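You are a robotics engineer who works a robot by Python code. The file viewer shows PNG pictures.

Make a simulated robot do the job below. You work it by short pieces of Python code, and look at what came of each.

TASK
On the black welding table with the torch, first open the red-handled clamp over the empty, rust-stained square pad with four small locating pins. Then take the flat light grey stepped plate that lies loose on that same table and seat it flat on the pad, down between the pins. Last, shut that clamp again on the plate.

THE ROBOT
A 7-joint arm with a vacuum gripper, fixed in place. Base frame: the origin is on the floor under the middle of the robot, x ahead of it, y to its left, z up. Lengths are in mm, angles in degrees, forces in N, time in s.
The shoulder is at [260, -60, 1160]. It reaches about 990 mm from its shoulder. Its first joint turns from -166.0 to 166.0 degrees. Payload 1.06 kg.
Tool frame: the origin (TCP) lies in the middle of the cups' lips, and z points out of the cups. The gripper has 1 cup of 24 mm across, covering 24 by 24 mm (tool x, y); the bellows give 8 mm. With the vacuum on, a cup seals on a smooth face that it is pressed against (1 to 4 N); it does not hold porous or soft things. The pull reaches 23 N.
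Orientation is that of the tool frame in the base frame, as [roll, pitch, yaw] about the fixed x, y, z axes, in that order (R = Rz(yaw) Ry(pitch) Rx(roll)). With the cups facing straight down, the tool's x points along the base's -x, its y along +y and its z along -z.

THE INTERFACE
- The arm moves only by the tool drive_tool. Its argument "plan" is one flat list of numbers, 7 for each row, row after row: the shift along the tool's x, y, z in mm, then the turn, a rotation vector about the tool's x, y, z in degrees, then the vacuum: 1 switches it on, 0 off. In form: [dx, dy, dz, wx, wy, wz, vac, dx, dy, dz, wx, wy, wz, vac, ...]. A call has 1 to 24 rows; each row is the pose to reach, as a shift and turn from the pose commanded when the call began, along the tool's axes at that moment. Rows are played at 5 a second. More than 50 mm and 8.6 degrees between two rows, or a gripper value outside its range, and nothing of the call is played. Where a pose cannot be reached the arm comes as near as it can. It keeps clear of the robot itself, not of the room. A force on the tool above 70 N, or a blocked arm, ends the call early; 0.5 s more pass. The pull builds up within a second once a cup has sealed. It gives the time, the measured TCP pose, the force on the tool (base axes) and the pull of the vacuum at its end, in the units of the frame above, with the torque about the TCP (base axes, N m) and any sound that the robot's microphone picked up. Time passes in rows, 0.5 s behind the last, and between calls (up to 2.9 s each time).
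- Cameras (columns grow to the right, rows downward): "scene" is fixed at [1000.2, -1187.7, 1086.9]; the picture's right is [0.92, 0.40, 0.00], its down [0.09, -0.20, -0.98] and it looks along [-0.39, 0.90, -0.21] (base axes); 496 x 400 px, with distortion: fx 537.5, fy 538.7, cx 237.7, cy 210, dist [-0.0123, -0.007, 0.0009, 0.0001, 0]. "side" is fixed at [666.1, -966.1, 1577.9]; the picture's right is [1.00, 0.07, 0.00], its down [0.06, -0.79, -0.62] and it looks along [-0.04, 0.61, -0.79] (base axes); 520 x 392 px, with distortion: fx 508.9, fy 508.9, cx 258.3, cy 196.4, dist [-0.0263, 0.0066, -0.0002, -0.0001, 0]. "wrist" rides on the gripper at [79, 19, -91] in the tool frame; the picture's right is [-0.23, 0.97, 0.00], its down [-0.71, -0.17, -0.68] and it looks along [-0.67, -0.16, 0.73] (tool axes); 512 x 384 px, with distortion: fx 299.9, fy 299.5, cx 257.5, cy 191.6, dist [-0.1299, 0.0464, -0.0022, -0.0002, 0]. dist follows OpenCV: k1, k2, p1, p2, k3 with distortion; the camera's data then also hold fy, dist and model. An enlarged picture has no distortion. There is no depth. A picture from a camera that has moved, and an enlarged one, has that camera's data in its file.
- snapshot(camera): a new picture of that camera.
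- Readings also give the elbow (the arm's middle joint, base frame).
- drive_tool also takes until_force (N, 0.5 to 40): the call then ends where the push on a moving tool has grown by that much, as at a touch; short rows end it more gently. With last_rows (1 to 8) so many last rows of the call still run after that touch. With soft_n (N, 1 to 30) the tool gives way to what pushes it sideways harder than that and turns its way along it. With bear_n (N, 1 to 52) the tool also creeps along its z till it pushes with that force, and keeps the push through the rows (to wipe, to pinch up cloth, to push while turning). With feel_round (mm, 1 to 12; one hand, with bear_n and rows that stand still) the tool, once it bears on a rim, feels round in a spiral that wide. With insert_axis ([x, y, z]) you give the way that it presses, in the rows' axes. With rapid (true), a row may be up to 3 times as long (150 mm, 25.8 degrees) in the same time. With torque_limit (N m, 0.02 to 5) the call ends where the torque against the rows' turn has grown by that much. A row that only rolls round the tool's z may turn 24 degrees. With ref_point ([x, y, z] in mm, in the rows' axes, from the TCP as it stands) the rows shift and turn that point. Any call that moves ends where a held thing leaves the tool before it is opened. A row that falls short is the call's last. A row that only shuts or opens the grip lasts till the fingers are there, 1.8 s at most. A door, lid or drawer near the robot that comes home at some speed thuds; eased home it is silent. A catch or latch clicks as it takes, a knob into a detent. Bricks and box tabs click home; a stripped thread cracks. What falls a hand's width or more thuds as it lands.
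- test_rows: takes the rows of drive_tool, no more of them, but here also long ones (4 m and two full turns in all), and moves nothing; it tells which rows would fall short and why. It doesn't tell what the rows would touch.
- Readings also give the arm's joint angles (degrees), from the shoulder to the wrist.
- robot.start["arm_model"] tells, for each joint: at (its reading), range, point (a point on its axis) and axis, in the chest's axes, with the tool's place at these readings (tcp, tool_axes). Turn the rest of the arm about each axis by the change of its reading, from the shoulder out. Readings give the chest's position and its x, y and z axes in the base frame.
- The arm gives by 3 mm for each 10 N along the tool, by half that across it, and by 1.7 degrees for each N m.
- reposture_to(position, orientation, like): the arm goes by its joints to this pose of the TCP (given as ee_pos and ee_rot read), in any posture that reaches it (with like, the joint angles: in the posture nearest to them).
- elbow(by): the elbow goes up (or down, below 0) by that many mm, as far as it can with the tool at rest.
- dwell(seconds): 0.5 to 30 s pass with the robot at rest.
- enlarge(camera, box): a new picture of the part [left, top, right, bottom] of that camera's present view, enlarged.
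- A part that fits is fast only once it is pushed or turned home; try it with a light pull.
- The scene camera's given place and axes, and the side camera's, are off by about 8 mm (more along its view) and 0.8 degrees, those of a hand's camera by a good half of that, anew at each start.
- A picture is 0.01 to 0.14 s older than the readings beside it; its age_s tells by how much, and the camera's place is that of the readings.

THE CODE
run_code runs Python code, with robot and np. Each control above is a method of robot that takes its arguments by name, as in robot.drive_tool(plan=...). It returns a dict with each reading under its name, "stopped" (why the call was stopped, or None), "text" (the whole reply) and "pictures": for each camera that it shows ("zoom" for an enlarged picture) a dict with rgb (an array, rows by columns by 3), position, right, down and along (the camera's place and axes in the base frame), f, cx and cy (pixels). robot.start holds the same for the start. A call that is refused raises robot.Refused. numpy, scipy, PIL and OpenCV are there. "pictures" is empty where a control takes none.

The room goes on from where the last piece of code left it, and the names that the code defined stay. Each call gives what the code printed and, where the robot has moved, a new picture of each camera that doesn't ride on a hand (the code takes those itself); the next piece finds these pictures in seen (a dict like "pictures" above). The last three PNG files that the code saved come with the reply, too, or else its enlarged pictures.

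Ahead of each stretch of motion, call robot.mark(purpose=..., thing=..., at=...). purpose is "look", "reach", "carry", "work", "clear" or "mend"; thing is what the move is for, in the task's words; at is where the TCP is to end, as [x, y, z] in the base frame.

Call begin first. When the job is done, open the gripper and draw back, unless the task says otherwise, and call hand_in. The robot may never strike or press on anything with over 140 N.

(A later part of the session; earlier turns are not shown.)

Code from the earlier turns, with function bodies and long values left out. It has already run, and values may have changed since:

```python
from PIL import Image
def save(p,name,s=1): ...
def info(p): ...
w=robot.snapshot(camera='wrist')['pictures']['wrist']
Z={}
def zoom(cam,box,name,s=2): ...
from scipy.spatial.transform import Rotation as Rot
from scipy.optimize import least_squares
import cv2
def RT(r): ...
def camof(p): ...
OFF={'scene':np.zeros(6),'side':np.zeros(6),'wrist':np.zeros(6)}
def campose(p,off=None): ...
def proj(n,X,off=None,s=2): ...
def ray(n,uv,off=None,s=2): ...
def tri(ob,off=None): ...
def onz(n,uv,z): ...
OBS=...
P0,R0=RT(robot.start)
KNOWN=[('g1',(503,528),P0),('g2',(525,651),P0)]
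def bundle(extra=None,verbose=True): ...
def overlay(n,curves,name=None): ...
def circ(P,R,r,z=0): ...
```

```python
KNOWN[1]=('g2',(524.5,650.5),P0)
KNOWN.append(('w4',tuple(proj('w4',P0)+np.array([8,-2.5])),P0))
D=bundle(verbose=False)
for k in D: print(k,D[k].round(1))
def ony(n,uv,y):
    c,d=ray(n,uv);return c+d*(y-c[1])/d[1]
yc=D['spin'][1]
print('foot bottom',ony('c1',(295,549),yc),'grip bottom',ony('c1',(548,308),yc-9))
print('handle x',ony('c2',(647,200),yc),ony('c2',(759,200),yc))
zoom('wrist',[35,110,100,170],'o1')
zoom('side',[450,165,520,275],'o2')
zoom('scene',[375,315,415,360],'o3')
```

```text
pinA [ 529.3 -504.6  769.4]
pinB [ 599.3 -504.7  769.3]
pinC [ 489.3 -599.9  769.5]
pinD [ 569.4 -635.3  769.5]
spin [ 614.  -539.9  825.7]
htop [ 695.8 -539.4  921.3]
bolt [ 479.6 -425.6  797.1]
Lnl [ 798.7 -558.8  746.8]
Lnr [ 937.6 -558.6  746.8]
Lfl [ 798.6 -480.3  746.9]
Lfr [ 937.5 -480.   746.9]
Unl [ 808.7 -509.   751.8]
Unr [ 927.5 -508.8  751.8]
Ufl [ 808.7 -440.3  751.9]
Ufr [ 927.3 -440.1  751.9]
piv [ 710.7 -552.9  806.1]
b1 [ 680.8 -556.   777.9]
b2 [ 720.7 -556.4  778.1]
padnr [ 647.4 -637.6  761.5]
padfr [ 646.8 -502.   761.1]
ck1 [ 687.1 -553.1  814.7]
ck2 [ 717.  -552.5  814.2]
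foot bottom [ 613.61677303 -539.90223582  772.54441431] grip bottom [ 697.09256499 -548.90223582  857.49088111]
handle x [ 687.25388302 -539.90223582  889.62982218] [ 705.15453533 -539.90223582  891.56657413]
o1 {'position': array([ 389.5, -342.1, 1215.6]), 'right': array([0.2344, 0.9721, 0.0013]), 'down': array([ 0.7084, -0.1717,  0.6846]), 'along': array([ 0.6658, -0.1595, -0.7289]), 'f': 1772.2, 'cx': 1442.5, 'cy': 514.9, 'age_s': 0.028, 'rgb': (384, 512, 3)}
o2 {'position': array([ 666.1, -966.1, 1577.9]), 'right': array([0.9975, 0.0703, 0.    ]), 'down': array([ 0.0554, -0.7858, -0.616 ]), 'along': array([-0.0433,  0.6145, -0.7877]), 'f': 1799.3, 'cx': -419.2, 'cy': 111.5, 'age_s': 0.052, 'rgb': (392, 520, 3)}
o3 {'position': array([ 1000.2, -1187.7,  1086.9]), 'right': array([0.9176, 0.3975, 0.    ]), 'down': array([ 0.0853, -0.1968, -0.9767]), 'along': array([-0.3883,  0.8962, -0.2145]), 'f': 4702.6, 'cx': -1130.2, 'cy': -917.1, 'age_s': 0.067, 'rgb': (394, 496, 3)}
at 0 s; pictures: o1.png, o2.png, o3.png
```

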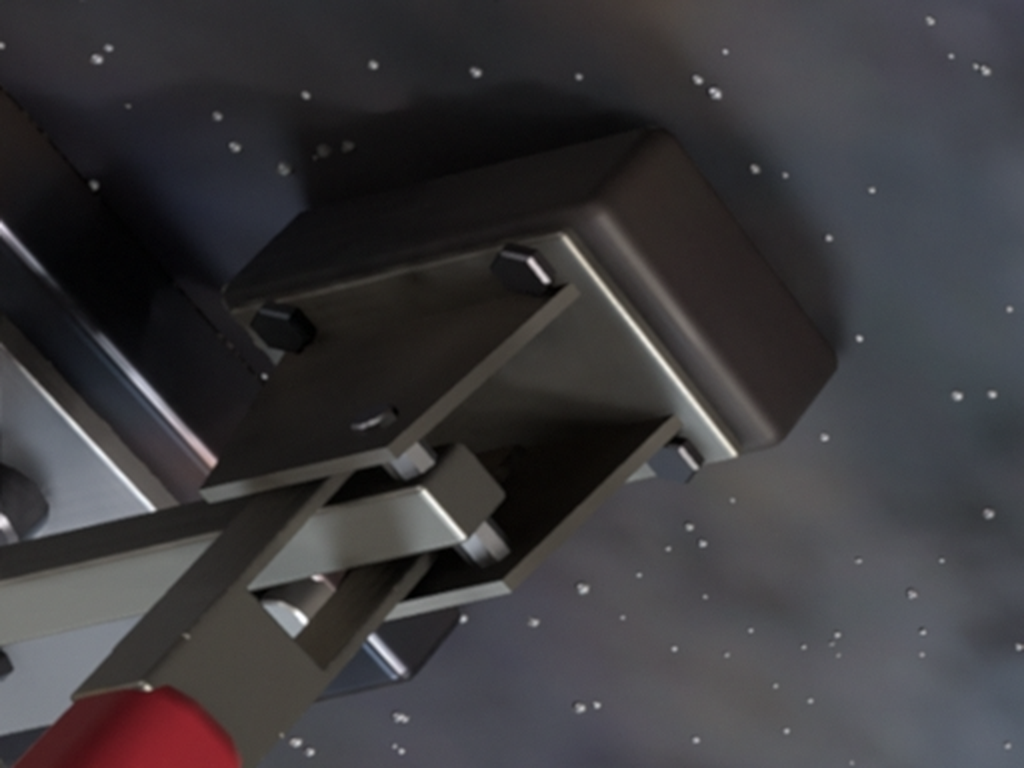

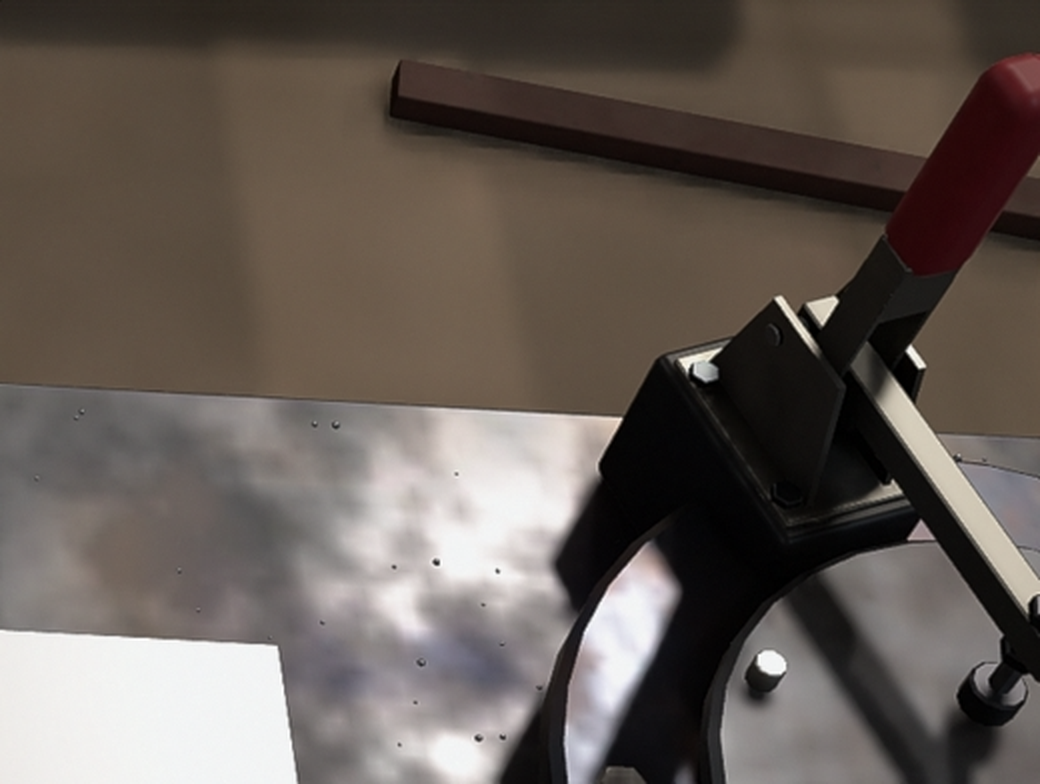

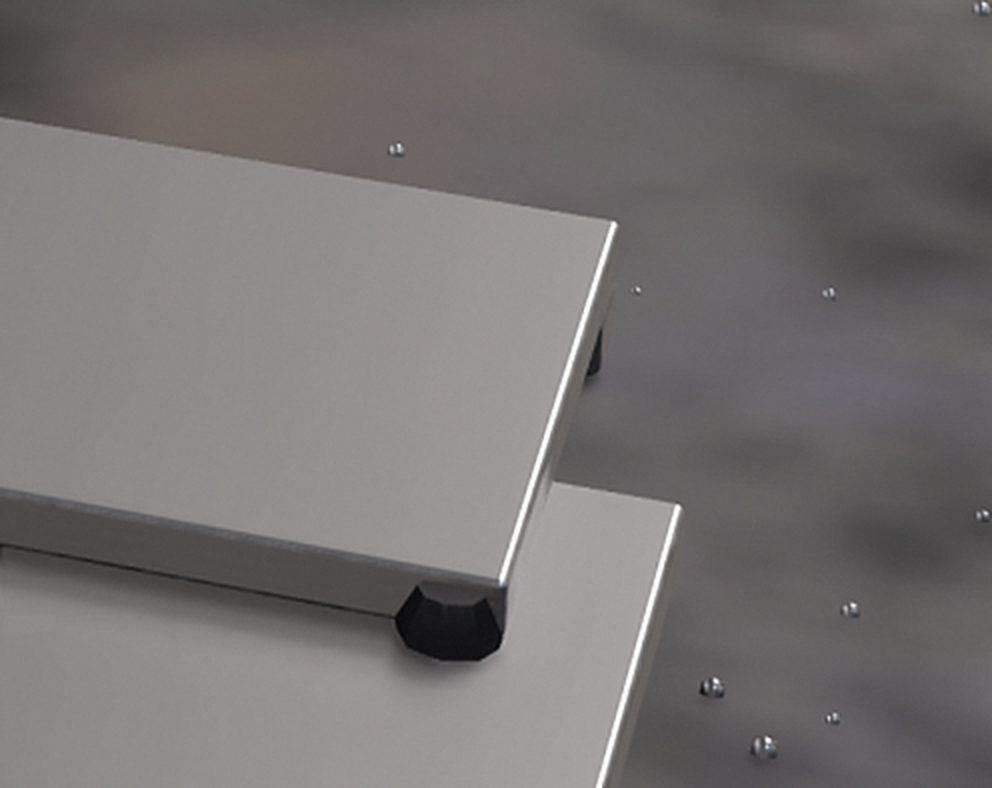

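```python
RD=np.diag([-1.,1,-1])
def Ryaw(a): return Rot.from_euler('z',a,degrees=True).as_matrix()@RD
CMD=[P0.copy(),R0.copy()]
def mkrows(poses,vac):
    out=[]
    for i,(p,R) in enumerate(poses):
        v=vac[i] if hasattr(vac,'__len__') else vac
        out+=list(CMD[1].T@(np.array(p)-CMD[0]))+list(np.degrees(Rot.from_matrix(CMD[1].T@R).as_rotvec()))+[v]
    return [float(x) for x in out]
LAST=None
def go(poses,vac=0,**kw):
    global LAST
    r=robot.drive_tool(plan=mkrows(poses,vac),**kw);LAST=r
    if r['stopped']: CMD[0],CMD[1]=RT(r)
    else: CMD[0],CMD[1]=np.array(poses[-1][0],float),poses[-1][1]
    print(r['text']);print('stopped',r['stopped'],'cmd',CMD[0].round(1));return r
def test(poses,vac=0): print(robot.test_rows(plan=mkrows(poses,vac))['text'])
def bez(ctrl,n,Ra,Rb,ease=True):
    from math import comb
    C=np.array(ctrl,float);m=len(C)-1;t=np.linspace(0,1,400)
    B=sum(comb(m,i)*(t**i*(1-t)**(m-i))[:,None]*C[i] for i in range(m+1))
    s=np.r_[0,np.cumsum(np.linalg.norm(np.diff(B,axis=0),axis=1))]
    u=np.arange(1,n+1)/n
    if ease: u=u*u*(3-2*u)
    rv=Rot.from_matrix(Ra.T@Rb).as_rotvec()
    return [(np.array([np.interp(k*s[-1],s,B[:,j]) for j in range(3)]),Ra@Rot.from_rotvec(rv*k).as_matrix()) for k in u]
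RW=Ryaw(-45)
YC=-539.7
pre=np.array([665,YC,902.])
path=bez([P0,[600,-520,1000],pre],14,R0,RW)
test(path)
test([(pre,RW),([790,YC,845],RW),([868,-493,752],RW),([564.5,-563,772],RW)])
robot.mark(purpose='reach',thing='red handle of the clamp',at=pre.tolist())
r=go(path)
zoom('scene',[140,120,300,300],'e1')
zoom('side',[235,200,335,300],'e2')
Z['e3']=robot.snapshot(camera='wrist')['pictures']['wrist'];save(Z['e3'],'e3.png',2)
```

```text
every row is in reach
every row is in reach
clock: 3.8
ee_pos: [663.6, -537.6, 904.2]
ee_rot: [-179.8, -0.4, 135.2]
wrist_force: [-0.5, 0.5, -0.1]
torque: [-0.01, 0.03, 0.0]
pull: 0.0
joint angles: [39.1, 56.0, -7.0, 84.4, 8.7, 40.5, -4.9]
elbow: [539.7, -294.3, 1358.4]
joints allow a turn about the tool's z of: [210.0, -220.0]
chest position: [261.1, -0.8, 1159.7]
chest axes: [[1.0, 0.0, -0.0011], [0.0, 1.0, 0.0011], [0.0011, -0.0011, 1.0]]
stopped None cmd [ 665.  -539.7  902. ]
e1 {'position': array([ 1000.2, -1187.7,  1086.9]), 'right': array([0.9176, 0.3975, 0.    ]), 'down': array([ 0.0853, -0.1968, -0.9767]), 'along': array([-0.3883,  0.8962, -0.2145]), 'f': 1179.0, 'cx': 286.8, 'cy': 197.2, 'age_s': 0.037, 'rgb': (394, 496, 3)}
e2 {'position': array([ 666.1, -966.1, 1577.9]), 'right': array([0.9975, 0.0703, 0.    ]), 'down': array([ 0.0554, -0.7858, -0.616 ]), 'along': array([-0.0433,  0.6145, -0.7877]), 'f': 1989.2, 'cx': 155.4, 'cy': -14.2, 'age_s': 0.09, 'rgb': (392, 520, 3)}
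at 4 s; pictures: scene, side, e1.png, e2.png, e3.png
```

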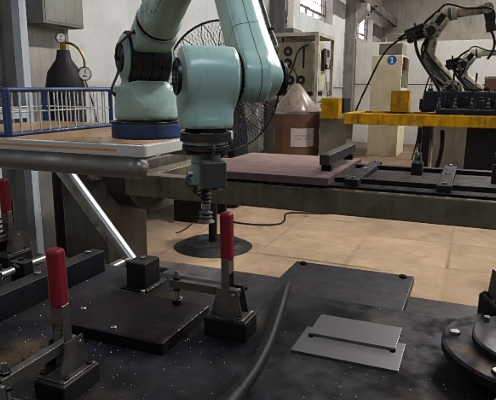

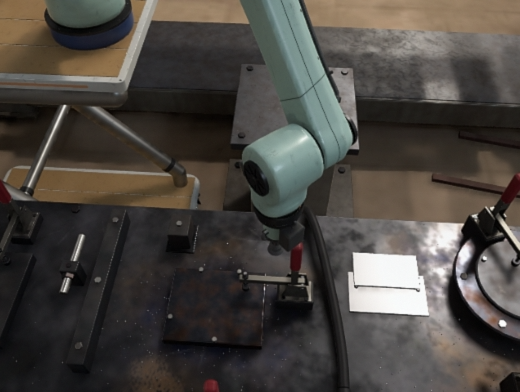

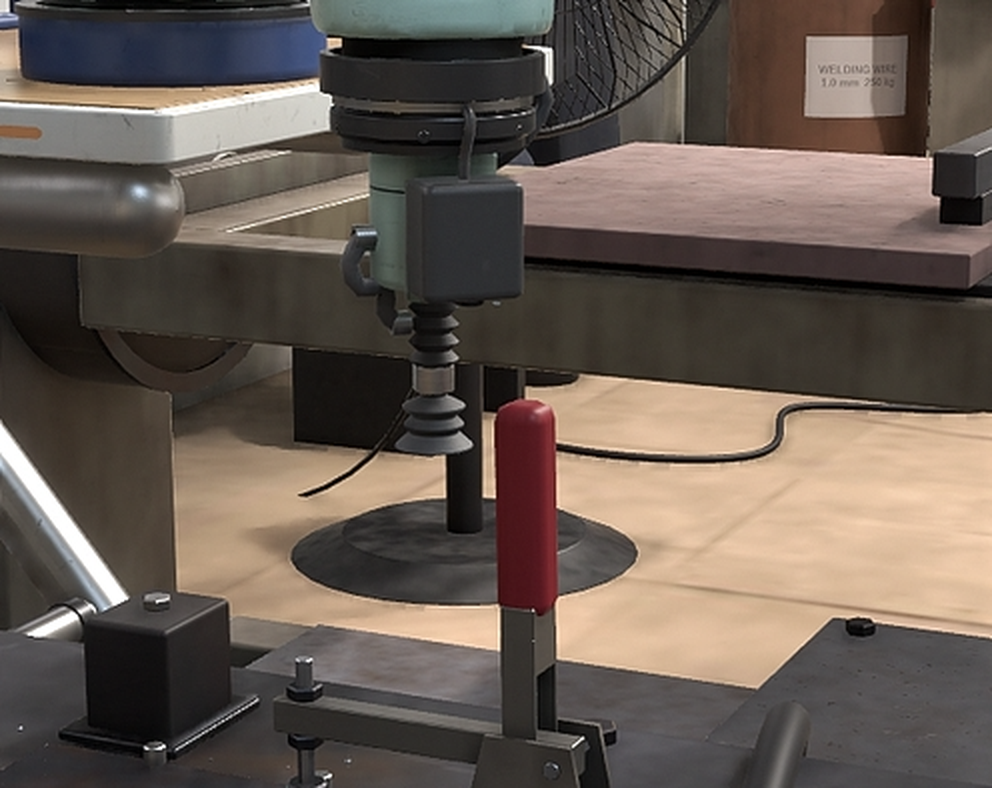

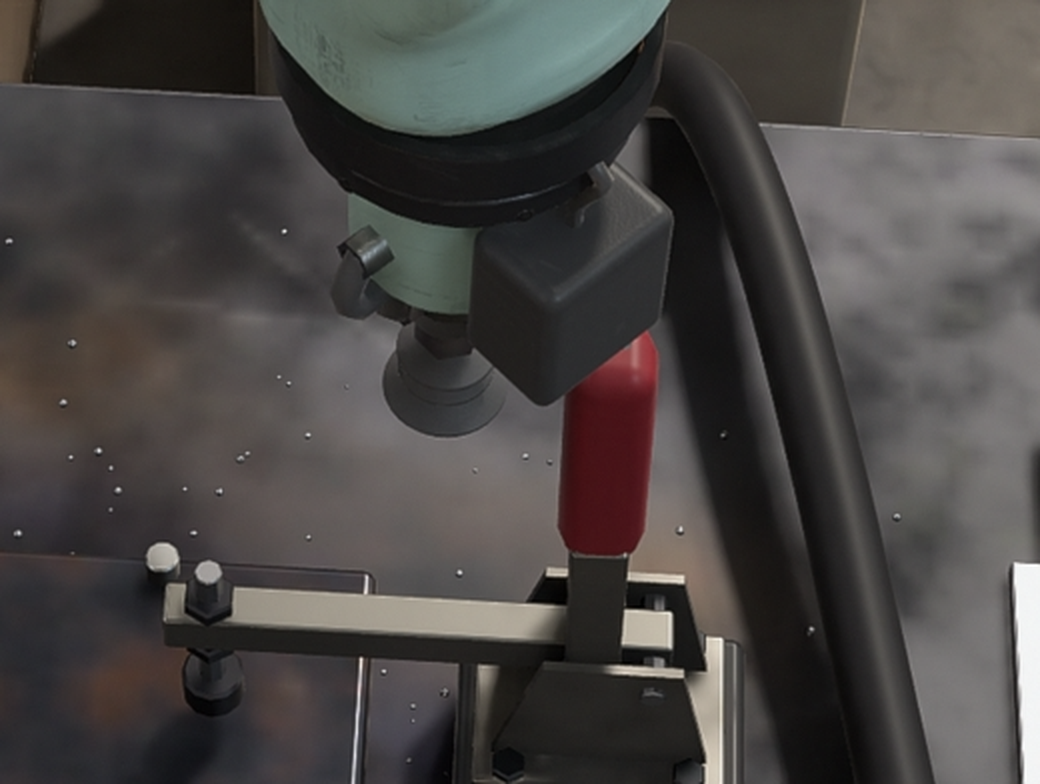

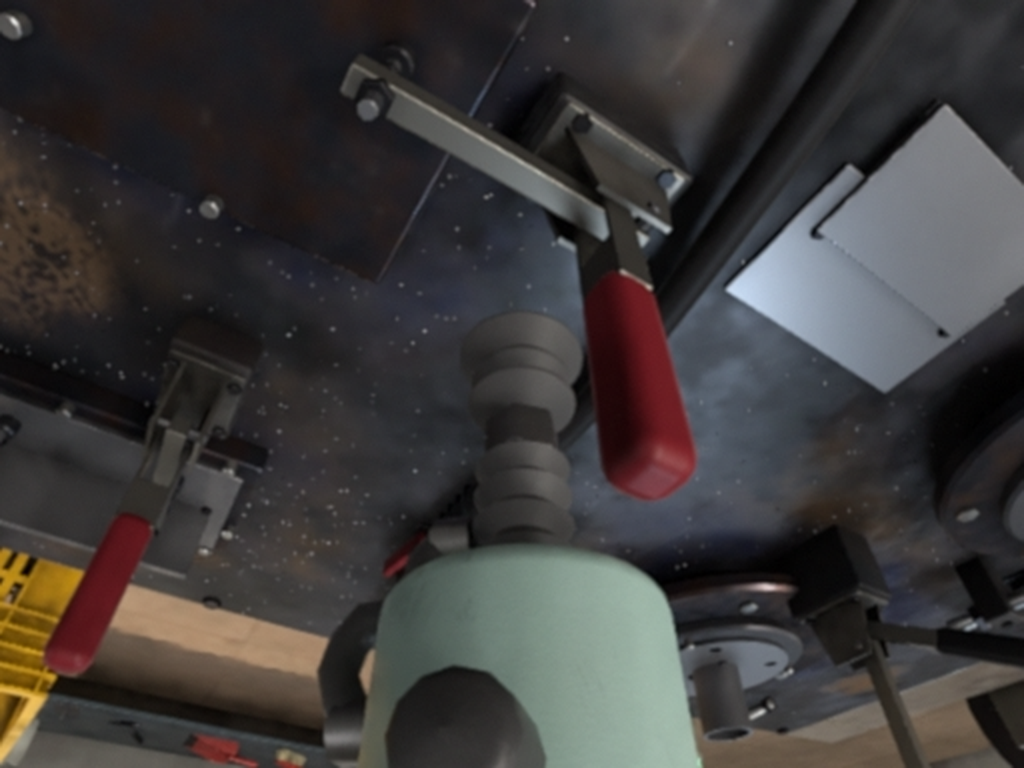

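```python
s=robot.snapshot(camera='wrist');print({k:v for k,v in s.items() if k!='pictures'});print(info(s['pictures']['wrist']))
P1,R1=RT(LAST)
print(P1+R1@(R0.T@(w['position']-P0)))
print(proj('e1',P1),proj('e2',P1))
for k in D: print(k,proj('e3',D[k]).round(1))
zoom('wrist',[350,40,512,205],'f1')
zoom('wrist',[0,0,210,150],'f2')
zoom('scene',[175,185,255,250],'f3')
overlay('f3',[circ(P1,R1,12.3)],'f3.png')
for k in D: print(k,proj('f1',D[k]).round(1),proj('f2',D[k]).round(1))
```

```text
{'stopped': None, 'text': 'taken', 'taken': ''}
{'position': array([ 622.8, -469.4,  995.4]), 'right': array([ 0.8524,  0.5229, -0.0038]), 'down': array([ 0.3855, -0.6234,  0.6802]), 'along': array([ 0.3533, -0.5813, -0.733 ]), 'f': 299.9, 'cx': 257.5, 'cy': 191.6, 'fy': 299.5, 'dist': array([-0.1299,  0.0464, -0.0022, -0.0002,  0.    ]), 'model': 'radial', 'age_s': 0.031, 'rgb': (384, 512, 3)}
[ 622.51121935 -469.28439113  997.01045033]
[436.93461713 445.04663877] [447.89837092 378.65916656]
pinA [ 167.1 -231.5]
pinB [400.4 -67.7]
pinC [ 2.7 26.9]
pinD [205.2 212.2]
spin [363.  111.1]
htop [651.  488.1]
bolt [ -5379.7 -12926. ]
Lnl [725.3 291. ]
Lnr [885.9 394.7]
Lfl [849.3 166.4]
Lfr [1006.9  305.1]
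Unl [818.4 231.7]
Unr [954.5 338.5]
Ufl [946.8 106.8]
Ufr [1080.3  245.7]
piv [606.7 264.7]
b1 [531.6 196.4]
b2 [613.4 245.5]
padnr [375.7 285.2]
padfr [532.4   5.3]
ck1 [553.9 246.6]
ck2 [624.  283.7]
f1 {'position': array([ 622.8, -469.4,  995.4]), 'right': array([ 0.8524,  0.5229, -0.0038]), 'down': array([ 0.3855, -0.6234,  0.6802]), 'along': array([ 0.3533, -0.5813, -0.733 ]), 'f': 638.5, 'cx': -97.0, 'cy': 351.7, 'age_s': 0.031, 'rgb': (384, 512, 3)}
f2 {'position': array([ 622.8, -469.4,  995.4]), 'right': array([ 0.8524,  0.5229, -0.0038]), 'down': array([ 0.3855, -0.6234,  0.6802]), 'along': array([ 0.3533, -0.5813, -0.733 ]), 'f': 655.2, 'cx': 616.1, 'cy': 466.1, 'age_s': 0.031, 'rgb': (384, 512, 3)}
f3 {'position': array([ 1000.2, -1187.7,  1086.9]), 'right': array([0.9176, 0.3975, 0.    ]), 'down': array([ 0.0853, -0.1968, -0.9767]), 'along': array([-0.3883,  0.8962, -0.2145]), 'f': 3267.1, 'cx': 385.9, 'cy': 151.4, 'age_s': 0.037, 'rgb': (394, 496, 3)}
pinA [-1002.   -721.1] [ 403.1 -529.6]
pinB [-455. -322.] [ 964.3 -120. ]
pinC [-1389.2  -125.5] [ 5.7 81.6]
pinD [-882.4  323.8] [525.8 542.7]
spin [-528.7  104.7] [888.7 317.8]
htop [ 98.3 929.2] [1532.2 1163.9]
bolt [-2033.9 -3452.5] [ -655.8 -3332.4]
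Lnl [261.5 503.1] [1699.6  726.6]
Lnr [633.9 729.7] [2081.7  959.1]
Lfl [555.6 217.3] [2001.4  433.3]
Lfr [936.7 525.5] [2392.4  749.6]
Unl [477.3 367.9] [1921.  588.]
Unr [803.5 603. ] [2255.8  829.2]
Ufl [799.7  68.3] [2251.9  280.5]
Ufr [1123.6  385.2] [2584.2  605.6]
piv [  2.1 448.5] [1433.4  670.6]
b1 [-158.8  300.3] [1268.3  518.5]
b2 [ 16.9 406.7] [1448.6  627.7]
padnr [-494.   492.1] [924.4 715.3]
padfr [-155.7 -139.6] [1271.5   67.2]
ck1 [-111.2  410. ] [1317.2  631.1]
ck2 [ 39.1 489.5] [1471.4  712.7]
at 4 s; pictures: f1.png, f2.png, f3.png
```

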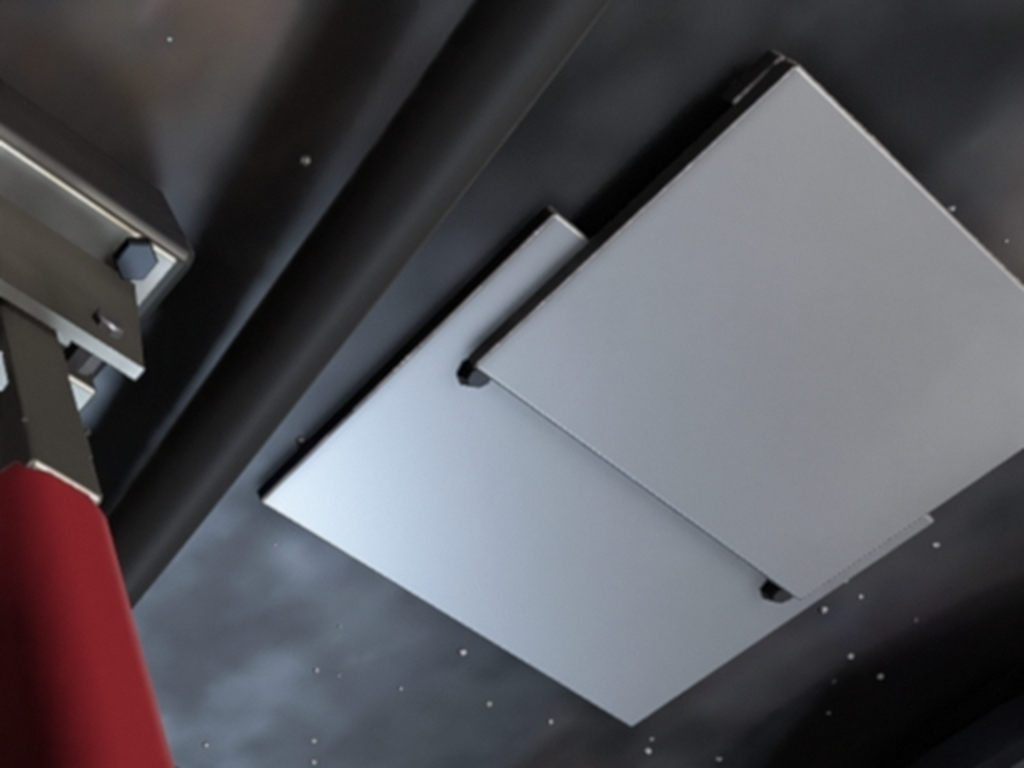

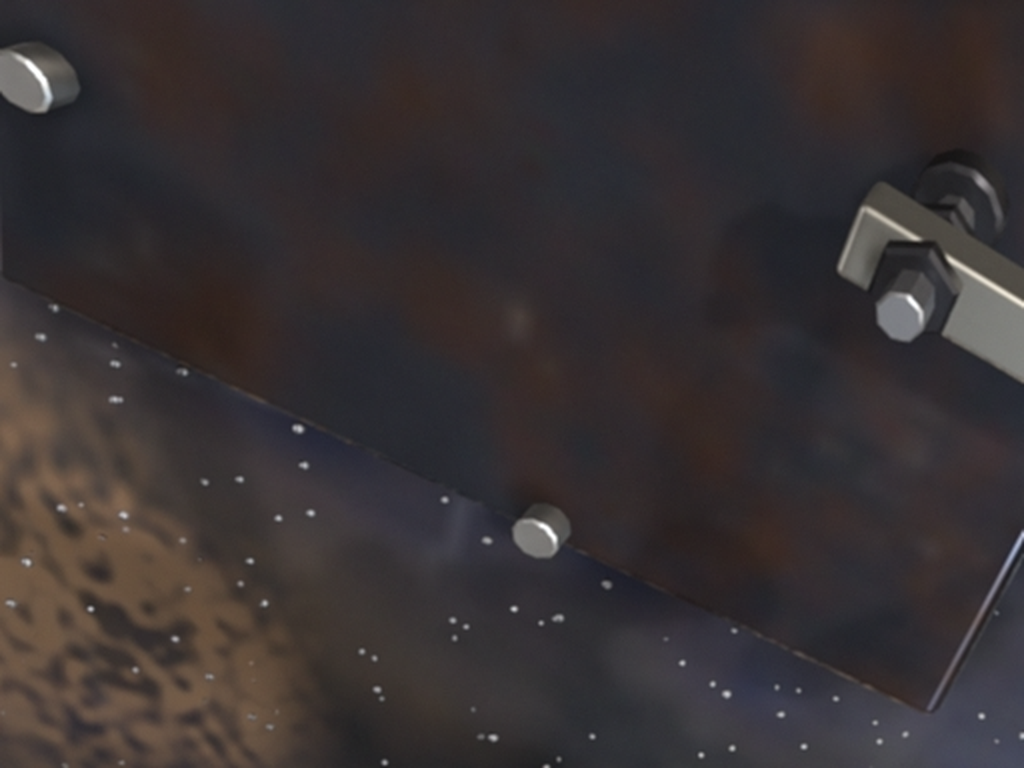

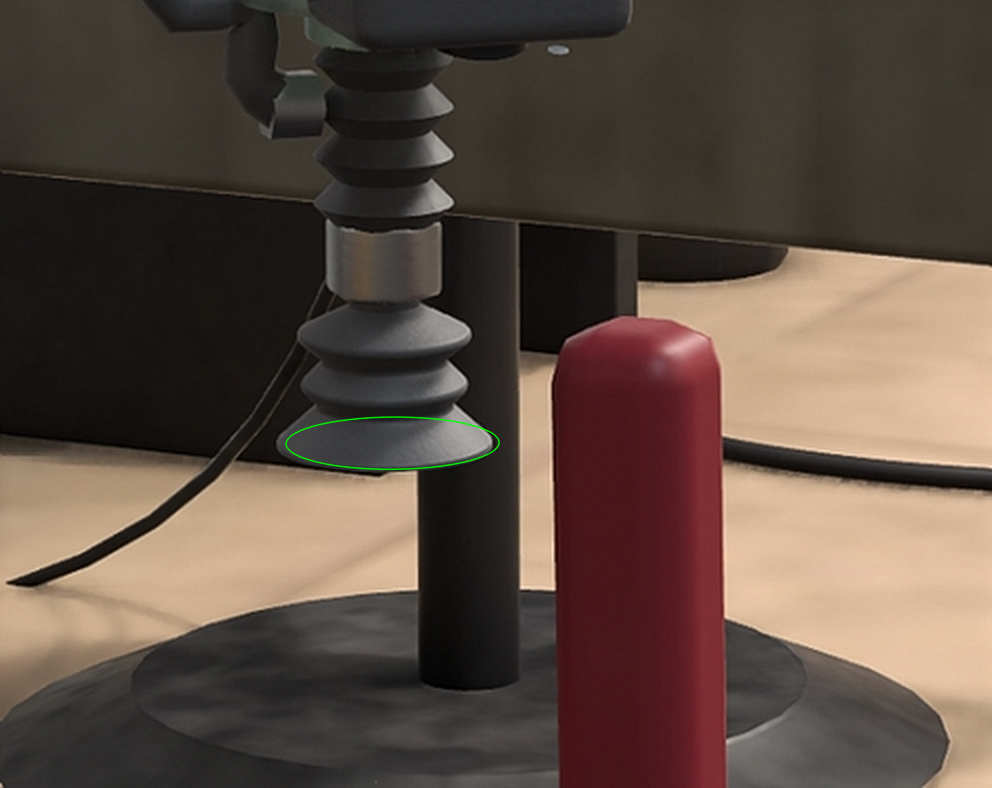

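```python
PV=np.array([696.,785.])
def open_pt(th,r=116,y=YC-1):
    t=np.radians(th);q=PV+r*np.array([np.sin(t),np.cos(t)])-9*np.array([np.cos(t),-np.sin(t)])
    return np.array([q[0]-12,y,q[1]])
path=[(np.array([670,YC-.5,901.5]),RW)]+[(open_pt(t),RW) for t in np.arange(0,35.1,2.5)]
robot.mark(purpose='work',thing='red handle of the clamp: push it open',at=path[-1][0].tolist())
r=go(path,until_force=35)
zoom('scene',[165,190,315,345],'h1')
zoom('side',[235,215,365,315],'h2')
Z['h3']=robot.snapshot(camera='wrist')['pictures']['wrist'];save(Z['h3'],'h3.png',2)
```

```text
clock: 7.7
ee_pos: [741.0, -540.5, 887.0]
ee_rot: [-179.8, -0.4, 135.2]
wrist_force: [-1.6, -1.4, -0.7]
torque: [0.0, 0.01, -0.02]
pull: 0.0
joint angles: [35.9, 63.6, -5.8, 69.9, 7.0, 47.1, 1.5]
elbow: [571.6, -293.8, 1308.2]
joints allow a turn about the tool's z of: [190.0, -210.0]
chest position: [261.2, -0.8, 1159.7]
chest axes: [[1.0, 0.0, -0.0012], [0.0, 1.0, 0.0011], [0.0012, -0.0011, 1.0]]
stopped None cmd [ 743.2 -540.7  885.2]
h1 {'position': array([ 1000.2, -1187.7,  1086.9]), 'right': array([0.9176, 0.3975, 0.    ]), 'down': array([ 0.0853, -0.1968, -0.9767]), 'along': array([-0.3883,  0.8962, -0.2145]), 'f': 1369.6, 'cx': 242.0, 'cy': 50.8, 'age_s': 0.068, 'rgb': (394, 496, 3)}
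h2 {'position': array([ 666.1, -966.1, 1577.9]), 'right': array([0.9975, 0.0703, 0.    ]), 'down': array([ 0.0554, -0.7858, -0.616 ]), 'along': array([-0.0433,  0.6145, -0.7877]), 'f': 1986.0, 'cx': 96.8, 'cy': -72.7, 'age_s': 0.054, 'rgb': (392, 520, 3)}
at 8 s; pictures: scene, side, h1.png, h2.png, h3.png
```

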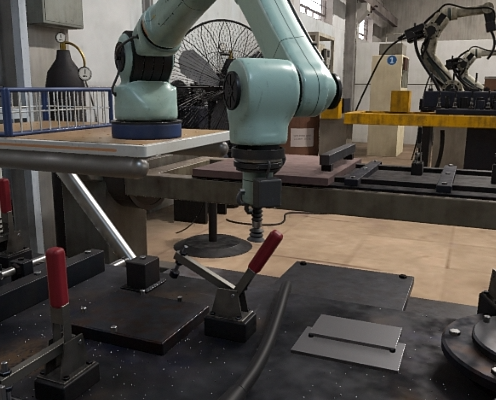

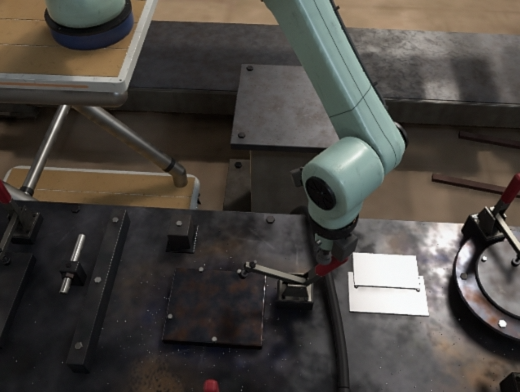

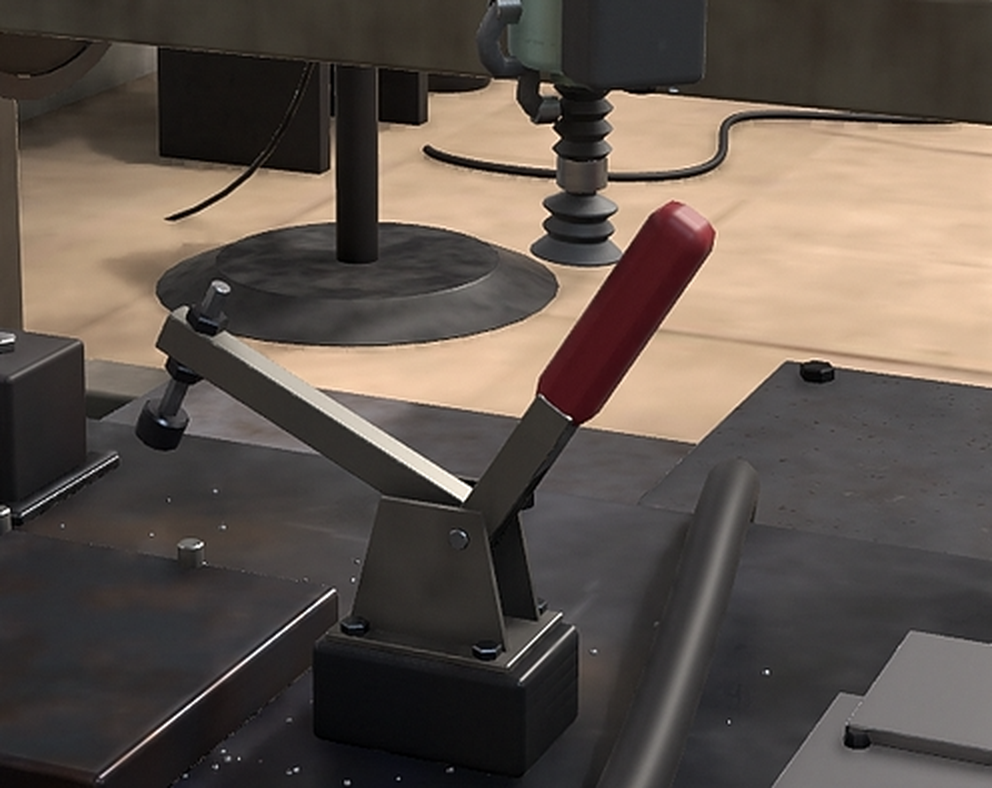

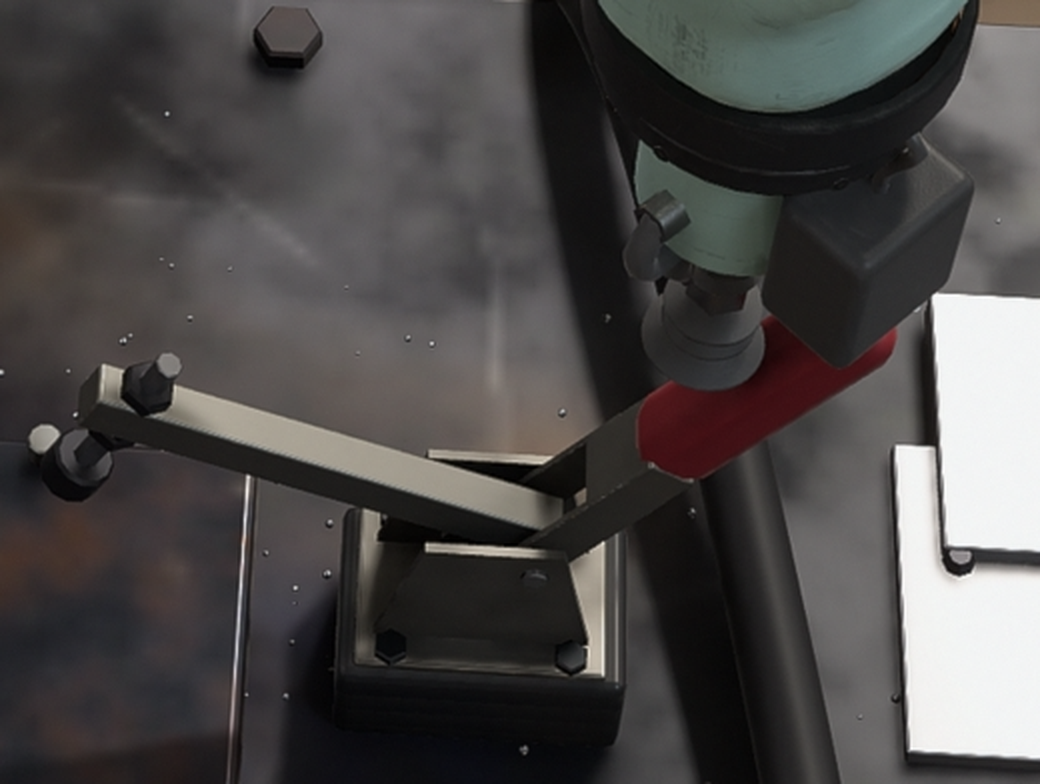

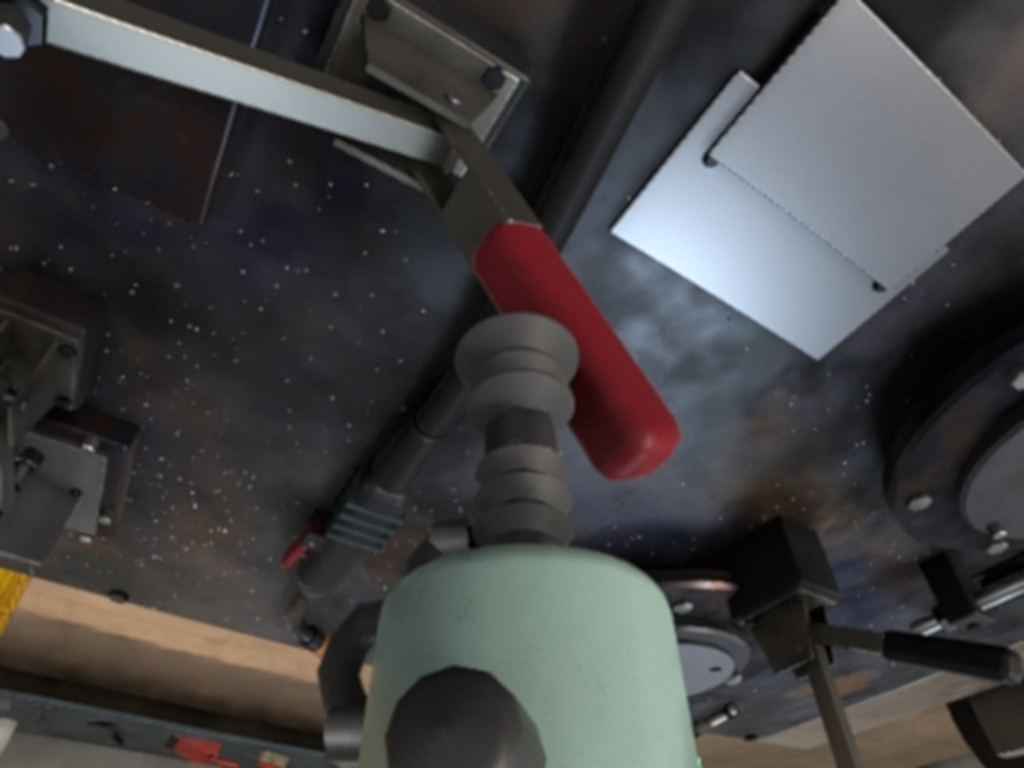

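```python
top=ony('h1',(692,216),YC);gb=ony('h1',(556,409),YC-9);sp=tri({'h1':(220,287),'h2':(167,364)})
top0=ony('c1',(557,65),YC);gb0=ony('c1',(548,308),YC-9)
print(top,gb,top0,gb0,sp)
th=np.degrees(np.arctan2(top[0]-gb[0],top[2]-gb[2]));print('handle',th,np.degrees(np.arctan2(top0[0]-gb0[0],top0[2]-gb0[2])))
def bar(sp): return np.degrees(np.arctan2(sp[2]-806.1,710.7-sp[0])-np.arctan2(825.7-806.1,710.7-614))
print('bar',bar(sp),np.hypot(sp[2]-806.1,710.7-sp[0]))
for A,B in((top0,top),(gb0,gb)):
    t=2*np.arctan2(A[2]-B[2],B[0]-A[0]);L=(B[0]-A[0])/np.sin(t);print(np.degrees(t),L,A[2]-L)
```

```text
[ 771.34529611 -539.7         900.63662709] [ 737.29409406 -548.7         845.93439141] [ 695.63195478 -539.7         920.8108993 ] [ 696.9983164  -548.7         857.41910008] [ 630.8055574  -539.66224917  864.42959021]
handle 31.90155445870016 -1.2347753909620358
bar 24.67457051221469 98.9214994455032
29.840292610052433 152.16190330482792 768.6489959990104
31.816187575416258 76.43416479216138 780.9849352868104
at 8 s; pictures: none, as the robot has not moved
```

```python
PV=np.array([696.,780.])
path=[(open_pt(t,120.4,YC-.5),RW) for t in np.arange(36,88.1,2.3)]
print(len(path))
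robot.mark(purpose='work',thing='red handle of the clamp: push it fully open',at=open_pt(72,120.4).tolist())
r=go(path,until_force=6)
zoom('scene',[180,205,340,350],'i1')
zoom('side',[255,220,395,325],'i2')
Z['i3']=robot.snapshot(camera='wrist')['pictures']['wrist'];save(Z['i3'],'i3.png',2)
```

```text
23
clock: 11.2
ee_pos: [786.2, -539.7, 845.2]
ee_rot: [-179.9, -0.4, 135.2]
wrist_force: [-4.0, 0.6, 5.0]
torque: [-0.01, -0.06, -0.01]
pull: 0.0
joint angles: [34.8, 72.0, -4.4, 58.2, 5.4, 50.3, 5.2]
elbow: [589.9, -293.5, 1247.5]
joints allow a turn about the tool's z of: [180.0, -210.0]
chest position: [261.0, -0.6, 1159.7]
chest axes: [[1.0, 0.0, -0.001], [0.0, 1.0, 0.001], [0.001, -0.001, 1.0]]
stopped in row 15: the force on the tool changed by as much as was asked; the commanded pose now lies on the row's line, as far along as the tool got
stopped stopped in row 15: the force on the tool changed by as much as was asked; the commanded pose now lies on the row's line, as far along as the tool got cmd [ 786.2 -539.7  845.2]
i1 {'position': array([ 1000.2, -1187.7,  1086.9]), 'right': array([0.9176, 0.3975, 0.    ]), 'down': array([ 0.0853, -0.1968, -0.9767]), 'along': array([-0.3883,  0.8962, -0.2145]), 'f': 1463.2, 'cx': 187.2, 'cy': 13.6, 'age_s': 0.061, 'rgb': (394, 496, 3)}
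i2 {'position': array([ 666.1, -966.1, 1577.9]), 'right': array([0.9975, 0.0703, 0.    ]), 'down': array([ 0.0554, -0.7858, -0.616 ]), 'along': array([-0.0433,  0.6145, -0.7877]), 'f': 1884.3, 'cx': 12.0, 'cy': -86.9, 'age_s': 0.046, 'rgb': (392, 520, 3)}
at 11 s; pictures: scene, side, i1.png, i2.png, i3.png
```

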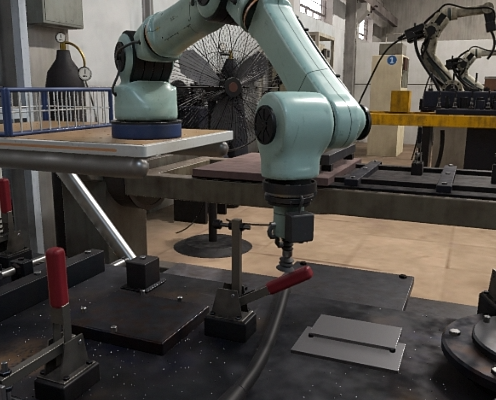

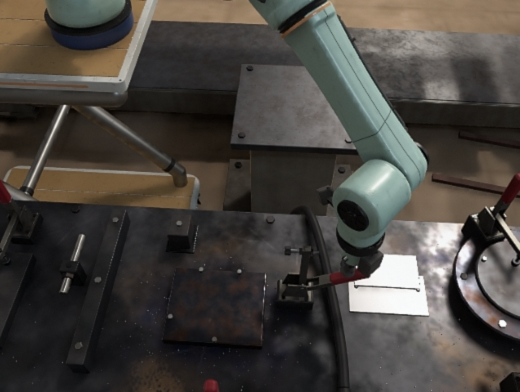

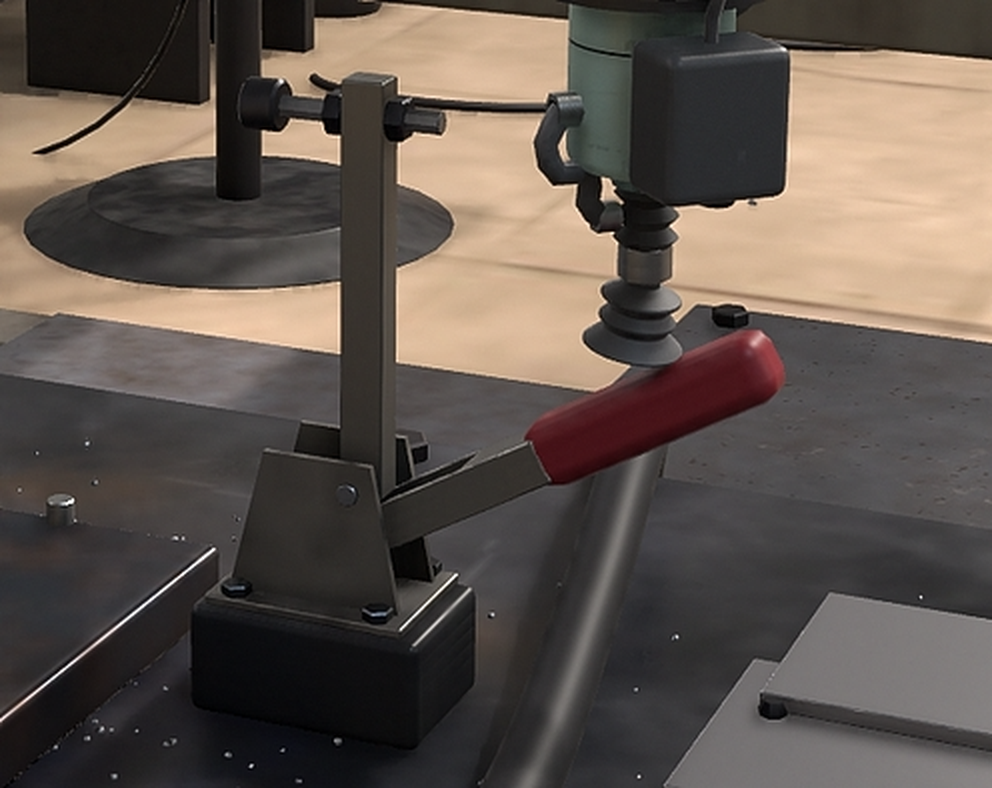

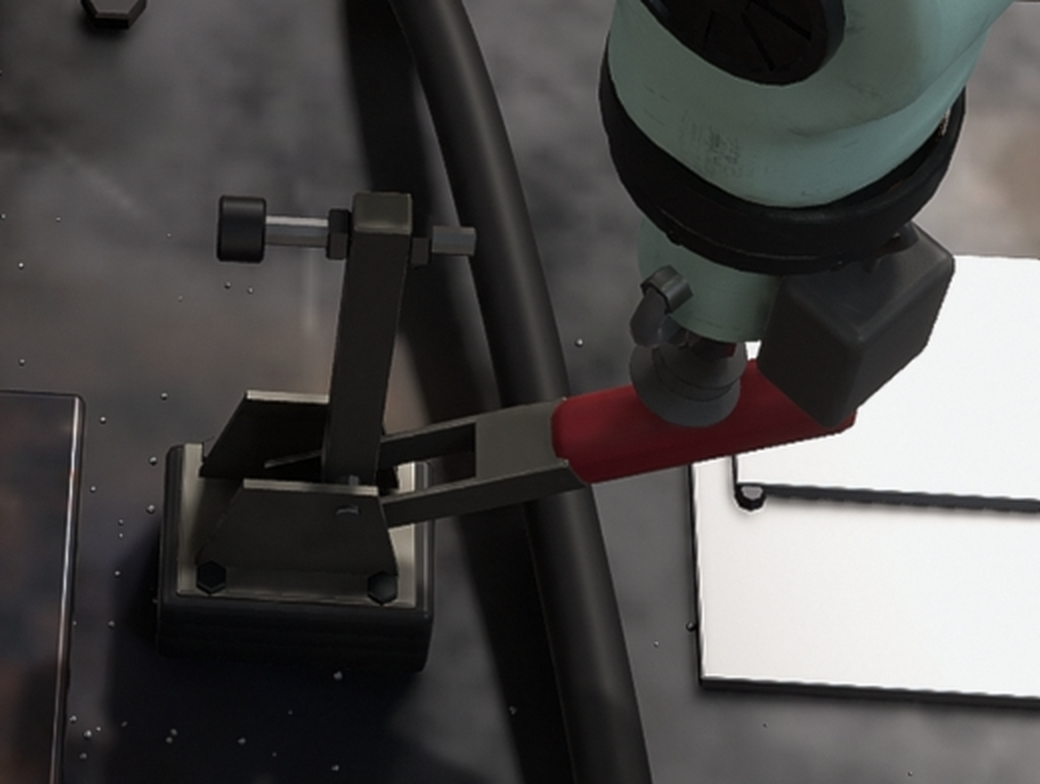

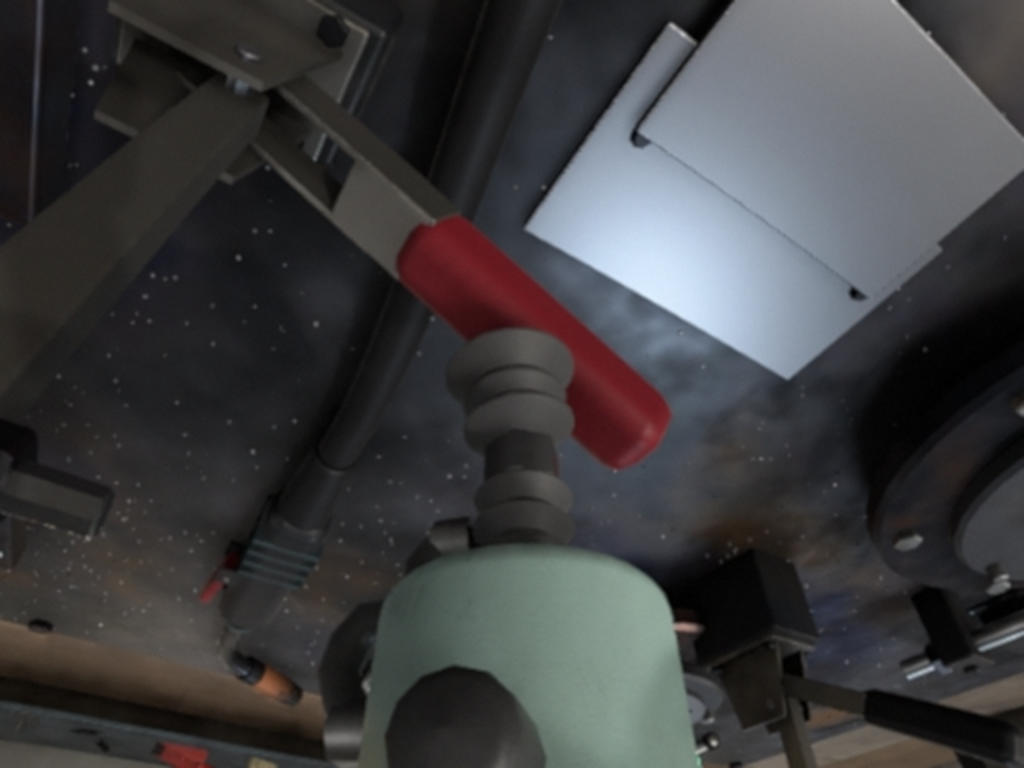

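```python
print('tip',ony('i1',(768,362),YC),ony('i1',(540,462),YC-9))
p=CMD[0].copy();above=np.array([867.5,-493.3,761.])
path=bez([p,p+[-10,0,38],[790,-480,890],[880,-485,860],[867.5,-493.3,810],above],12,CMD[1],RW)
for q,_ in path: print(q.round(1))
robot.mark(purpose='reach',thing='light grey stepped plate',at=[867.5,-493.3,751])
r=go(path)
zoom('scene',[280,280,420,390],'j1')
zoom('side',[335,235,445,325],'j2')
Z['j3']=robot.snapshot(camera='wrist')['pictures']['wrist'];save(Z['j3'],'j3.png',2)
Pj,Rj=RT(r)
overlay('j1',[circ(Pj,Rj,12.3)],'j1.png');overlay('j2',[circ(Pj,Rj,12.3)],'j2.png')
```

```text
tip [ 815.97418339 -539.7         852.48837931] [ 761.2327866 -548.7        821.5424989]
[ 785.3 -539.5  849. ]
[ 783.9 -536.   859.2]
[ 787.9 -524.9  870.2]
[ 801.6 -510.2  873.3]
[ 820.9 -498.9  867.2]
[ 840.5 -492.5  853.6]
[ 855.9 -490.4  834.4]
[ 864.6 -491.   812.7]
[ 867.5 -492.2  792.3]
[ 867.7 -493.   775.8]
[ 867.5 -493.3  764.9]
[ 867.5 -493.3  761. ]
clock: 14.0
ee_pos: [868.4, -492.1, 760.7]
ee_rot: [180.0, 0.1, 135.3]
wrist_force: [1.0, 0.7, 0.2]
torque: [0.02, 0.02, 0.0]
pull: 0.1
joint angles: [29.8, 88.6, -1.2, 34.9, 1.5, 56.2, 14.2]
elbow: [619.3, -266.7, 1127.1]
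joints allow a turn about the tool's z of: [160.0, -210.0]
chest position: [261.3, -0.7, 1159.6]
chest axes: [[1.0, 0.0, -0.0013], [0.0, 1.0, 0.001], [0.0013, -0.001, 1.0]]
stopped None cmd [ 867.5 -493.3  761. ]
j1 {'position': array([ 1000.2, -1187.7,  1086.9]), 'right': array([0.9176, 0.3975, 0.    ]), 'down': array([ 0.0853, -0.1968, -0.9767]), 'along': array([-0.3883,  0.8962, -0.2145]), 'f': 1898.9, 'cx': -149.6, 'cy': -244.1, 'age_s': 0.073, 'rgb': (394, 496, 3)}
j2 {'position': array([ 666.1, -966.1, 1577.9]), 'right': array([0.9975, 0.0703, 0.    ]), 'down': array([ 0.0554, -0.7858, -0.616 ]), 'along': array([-0.0433,  0.6145, -0.7877]), 'f': 2197.8, 'cx': -311.1, 'cy': -166.9, 'age_s': 0.059, 'rgb': (392, 520, 3)}
at 14 s; pictures: scene, side, j3.png, j1.png, j2.png
```

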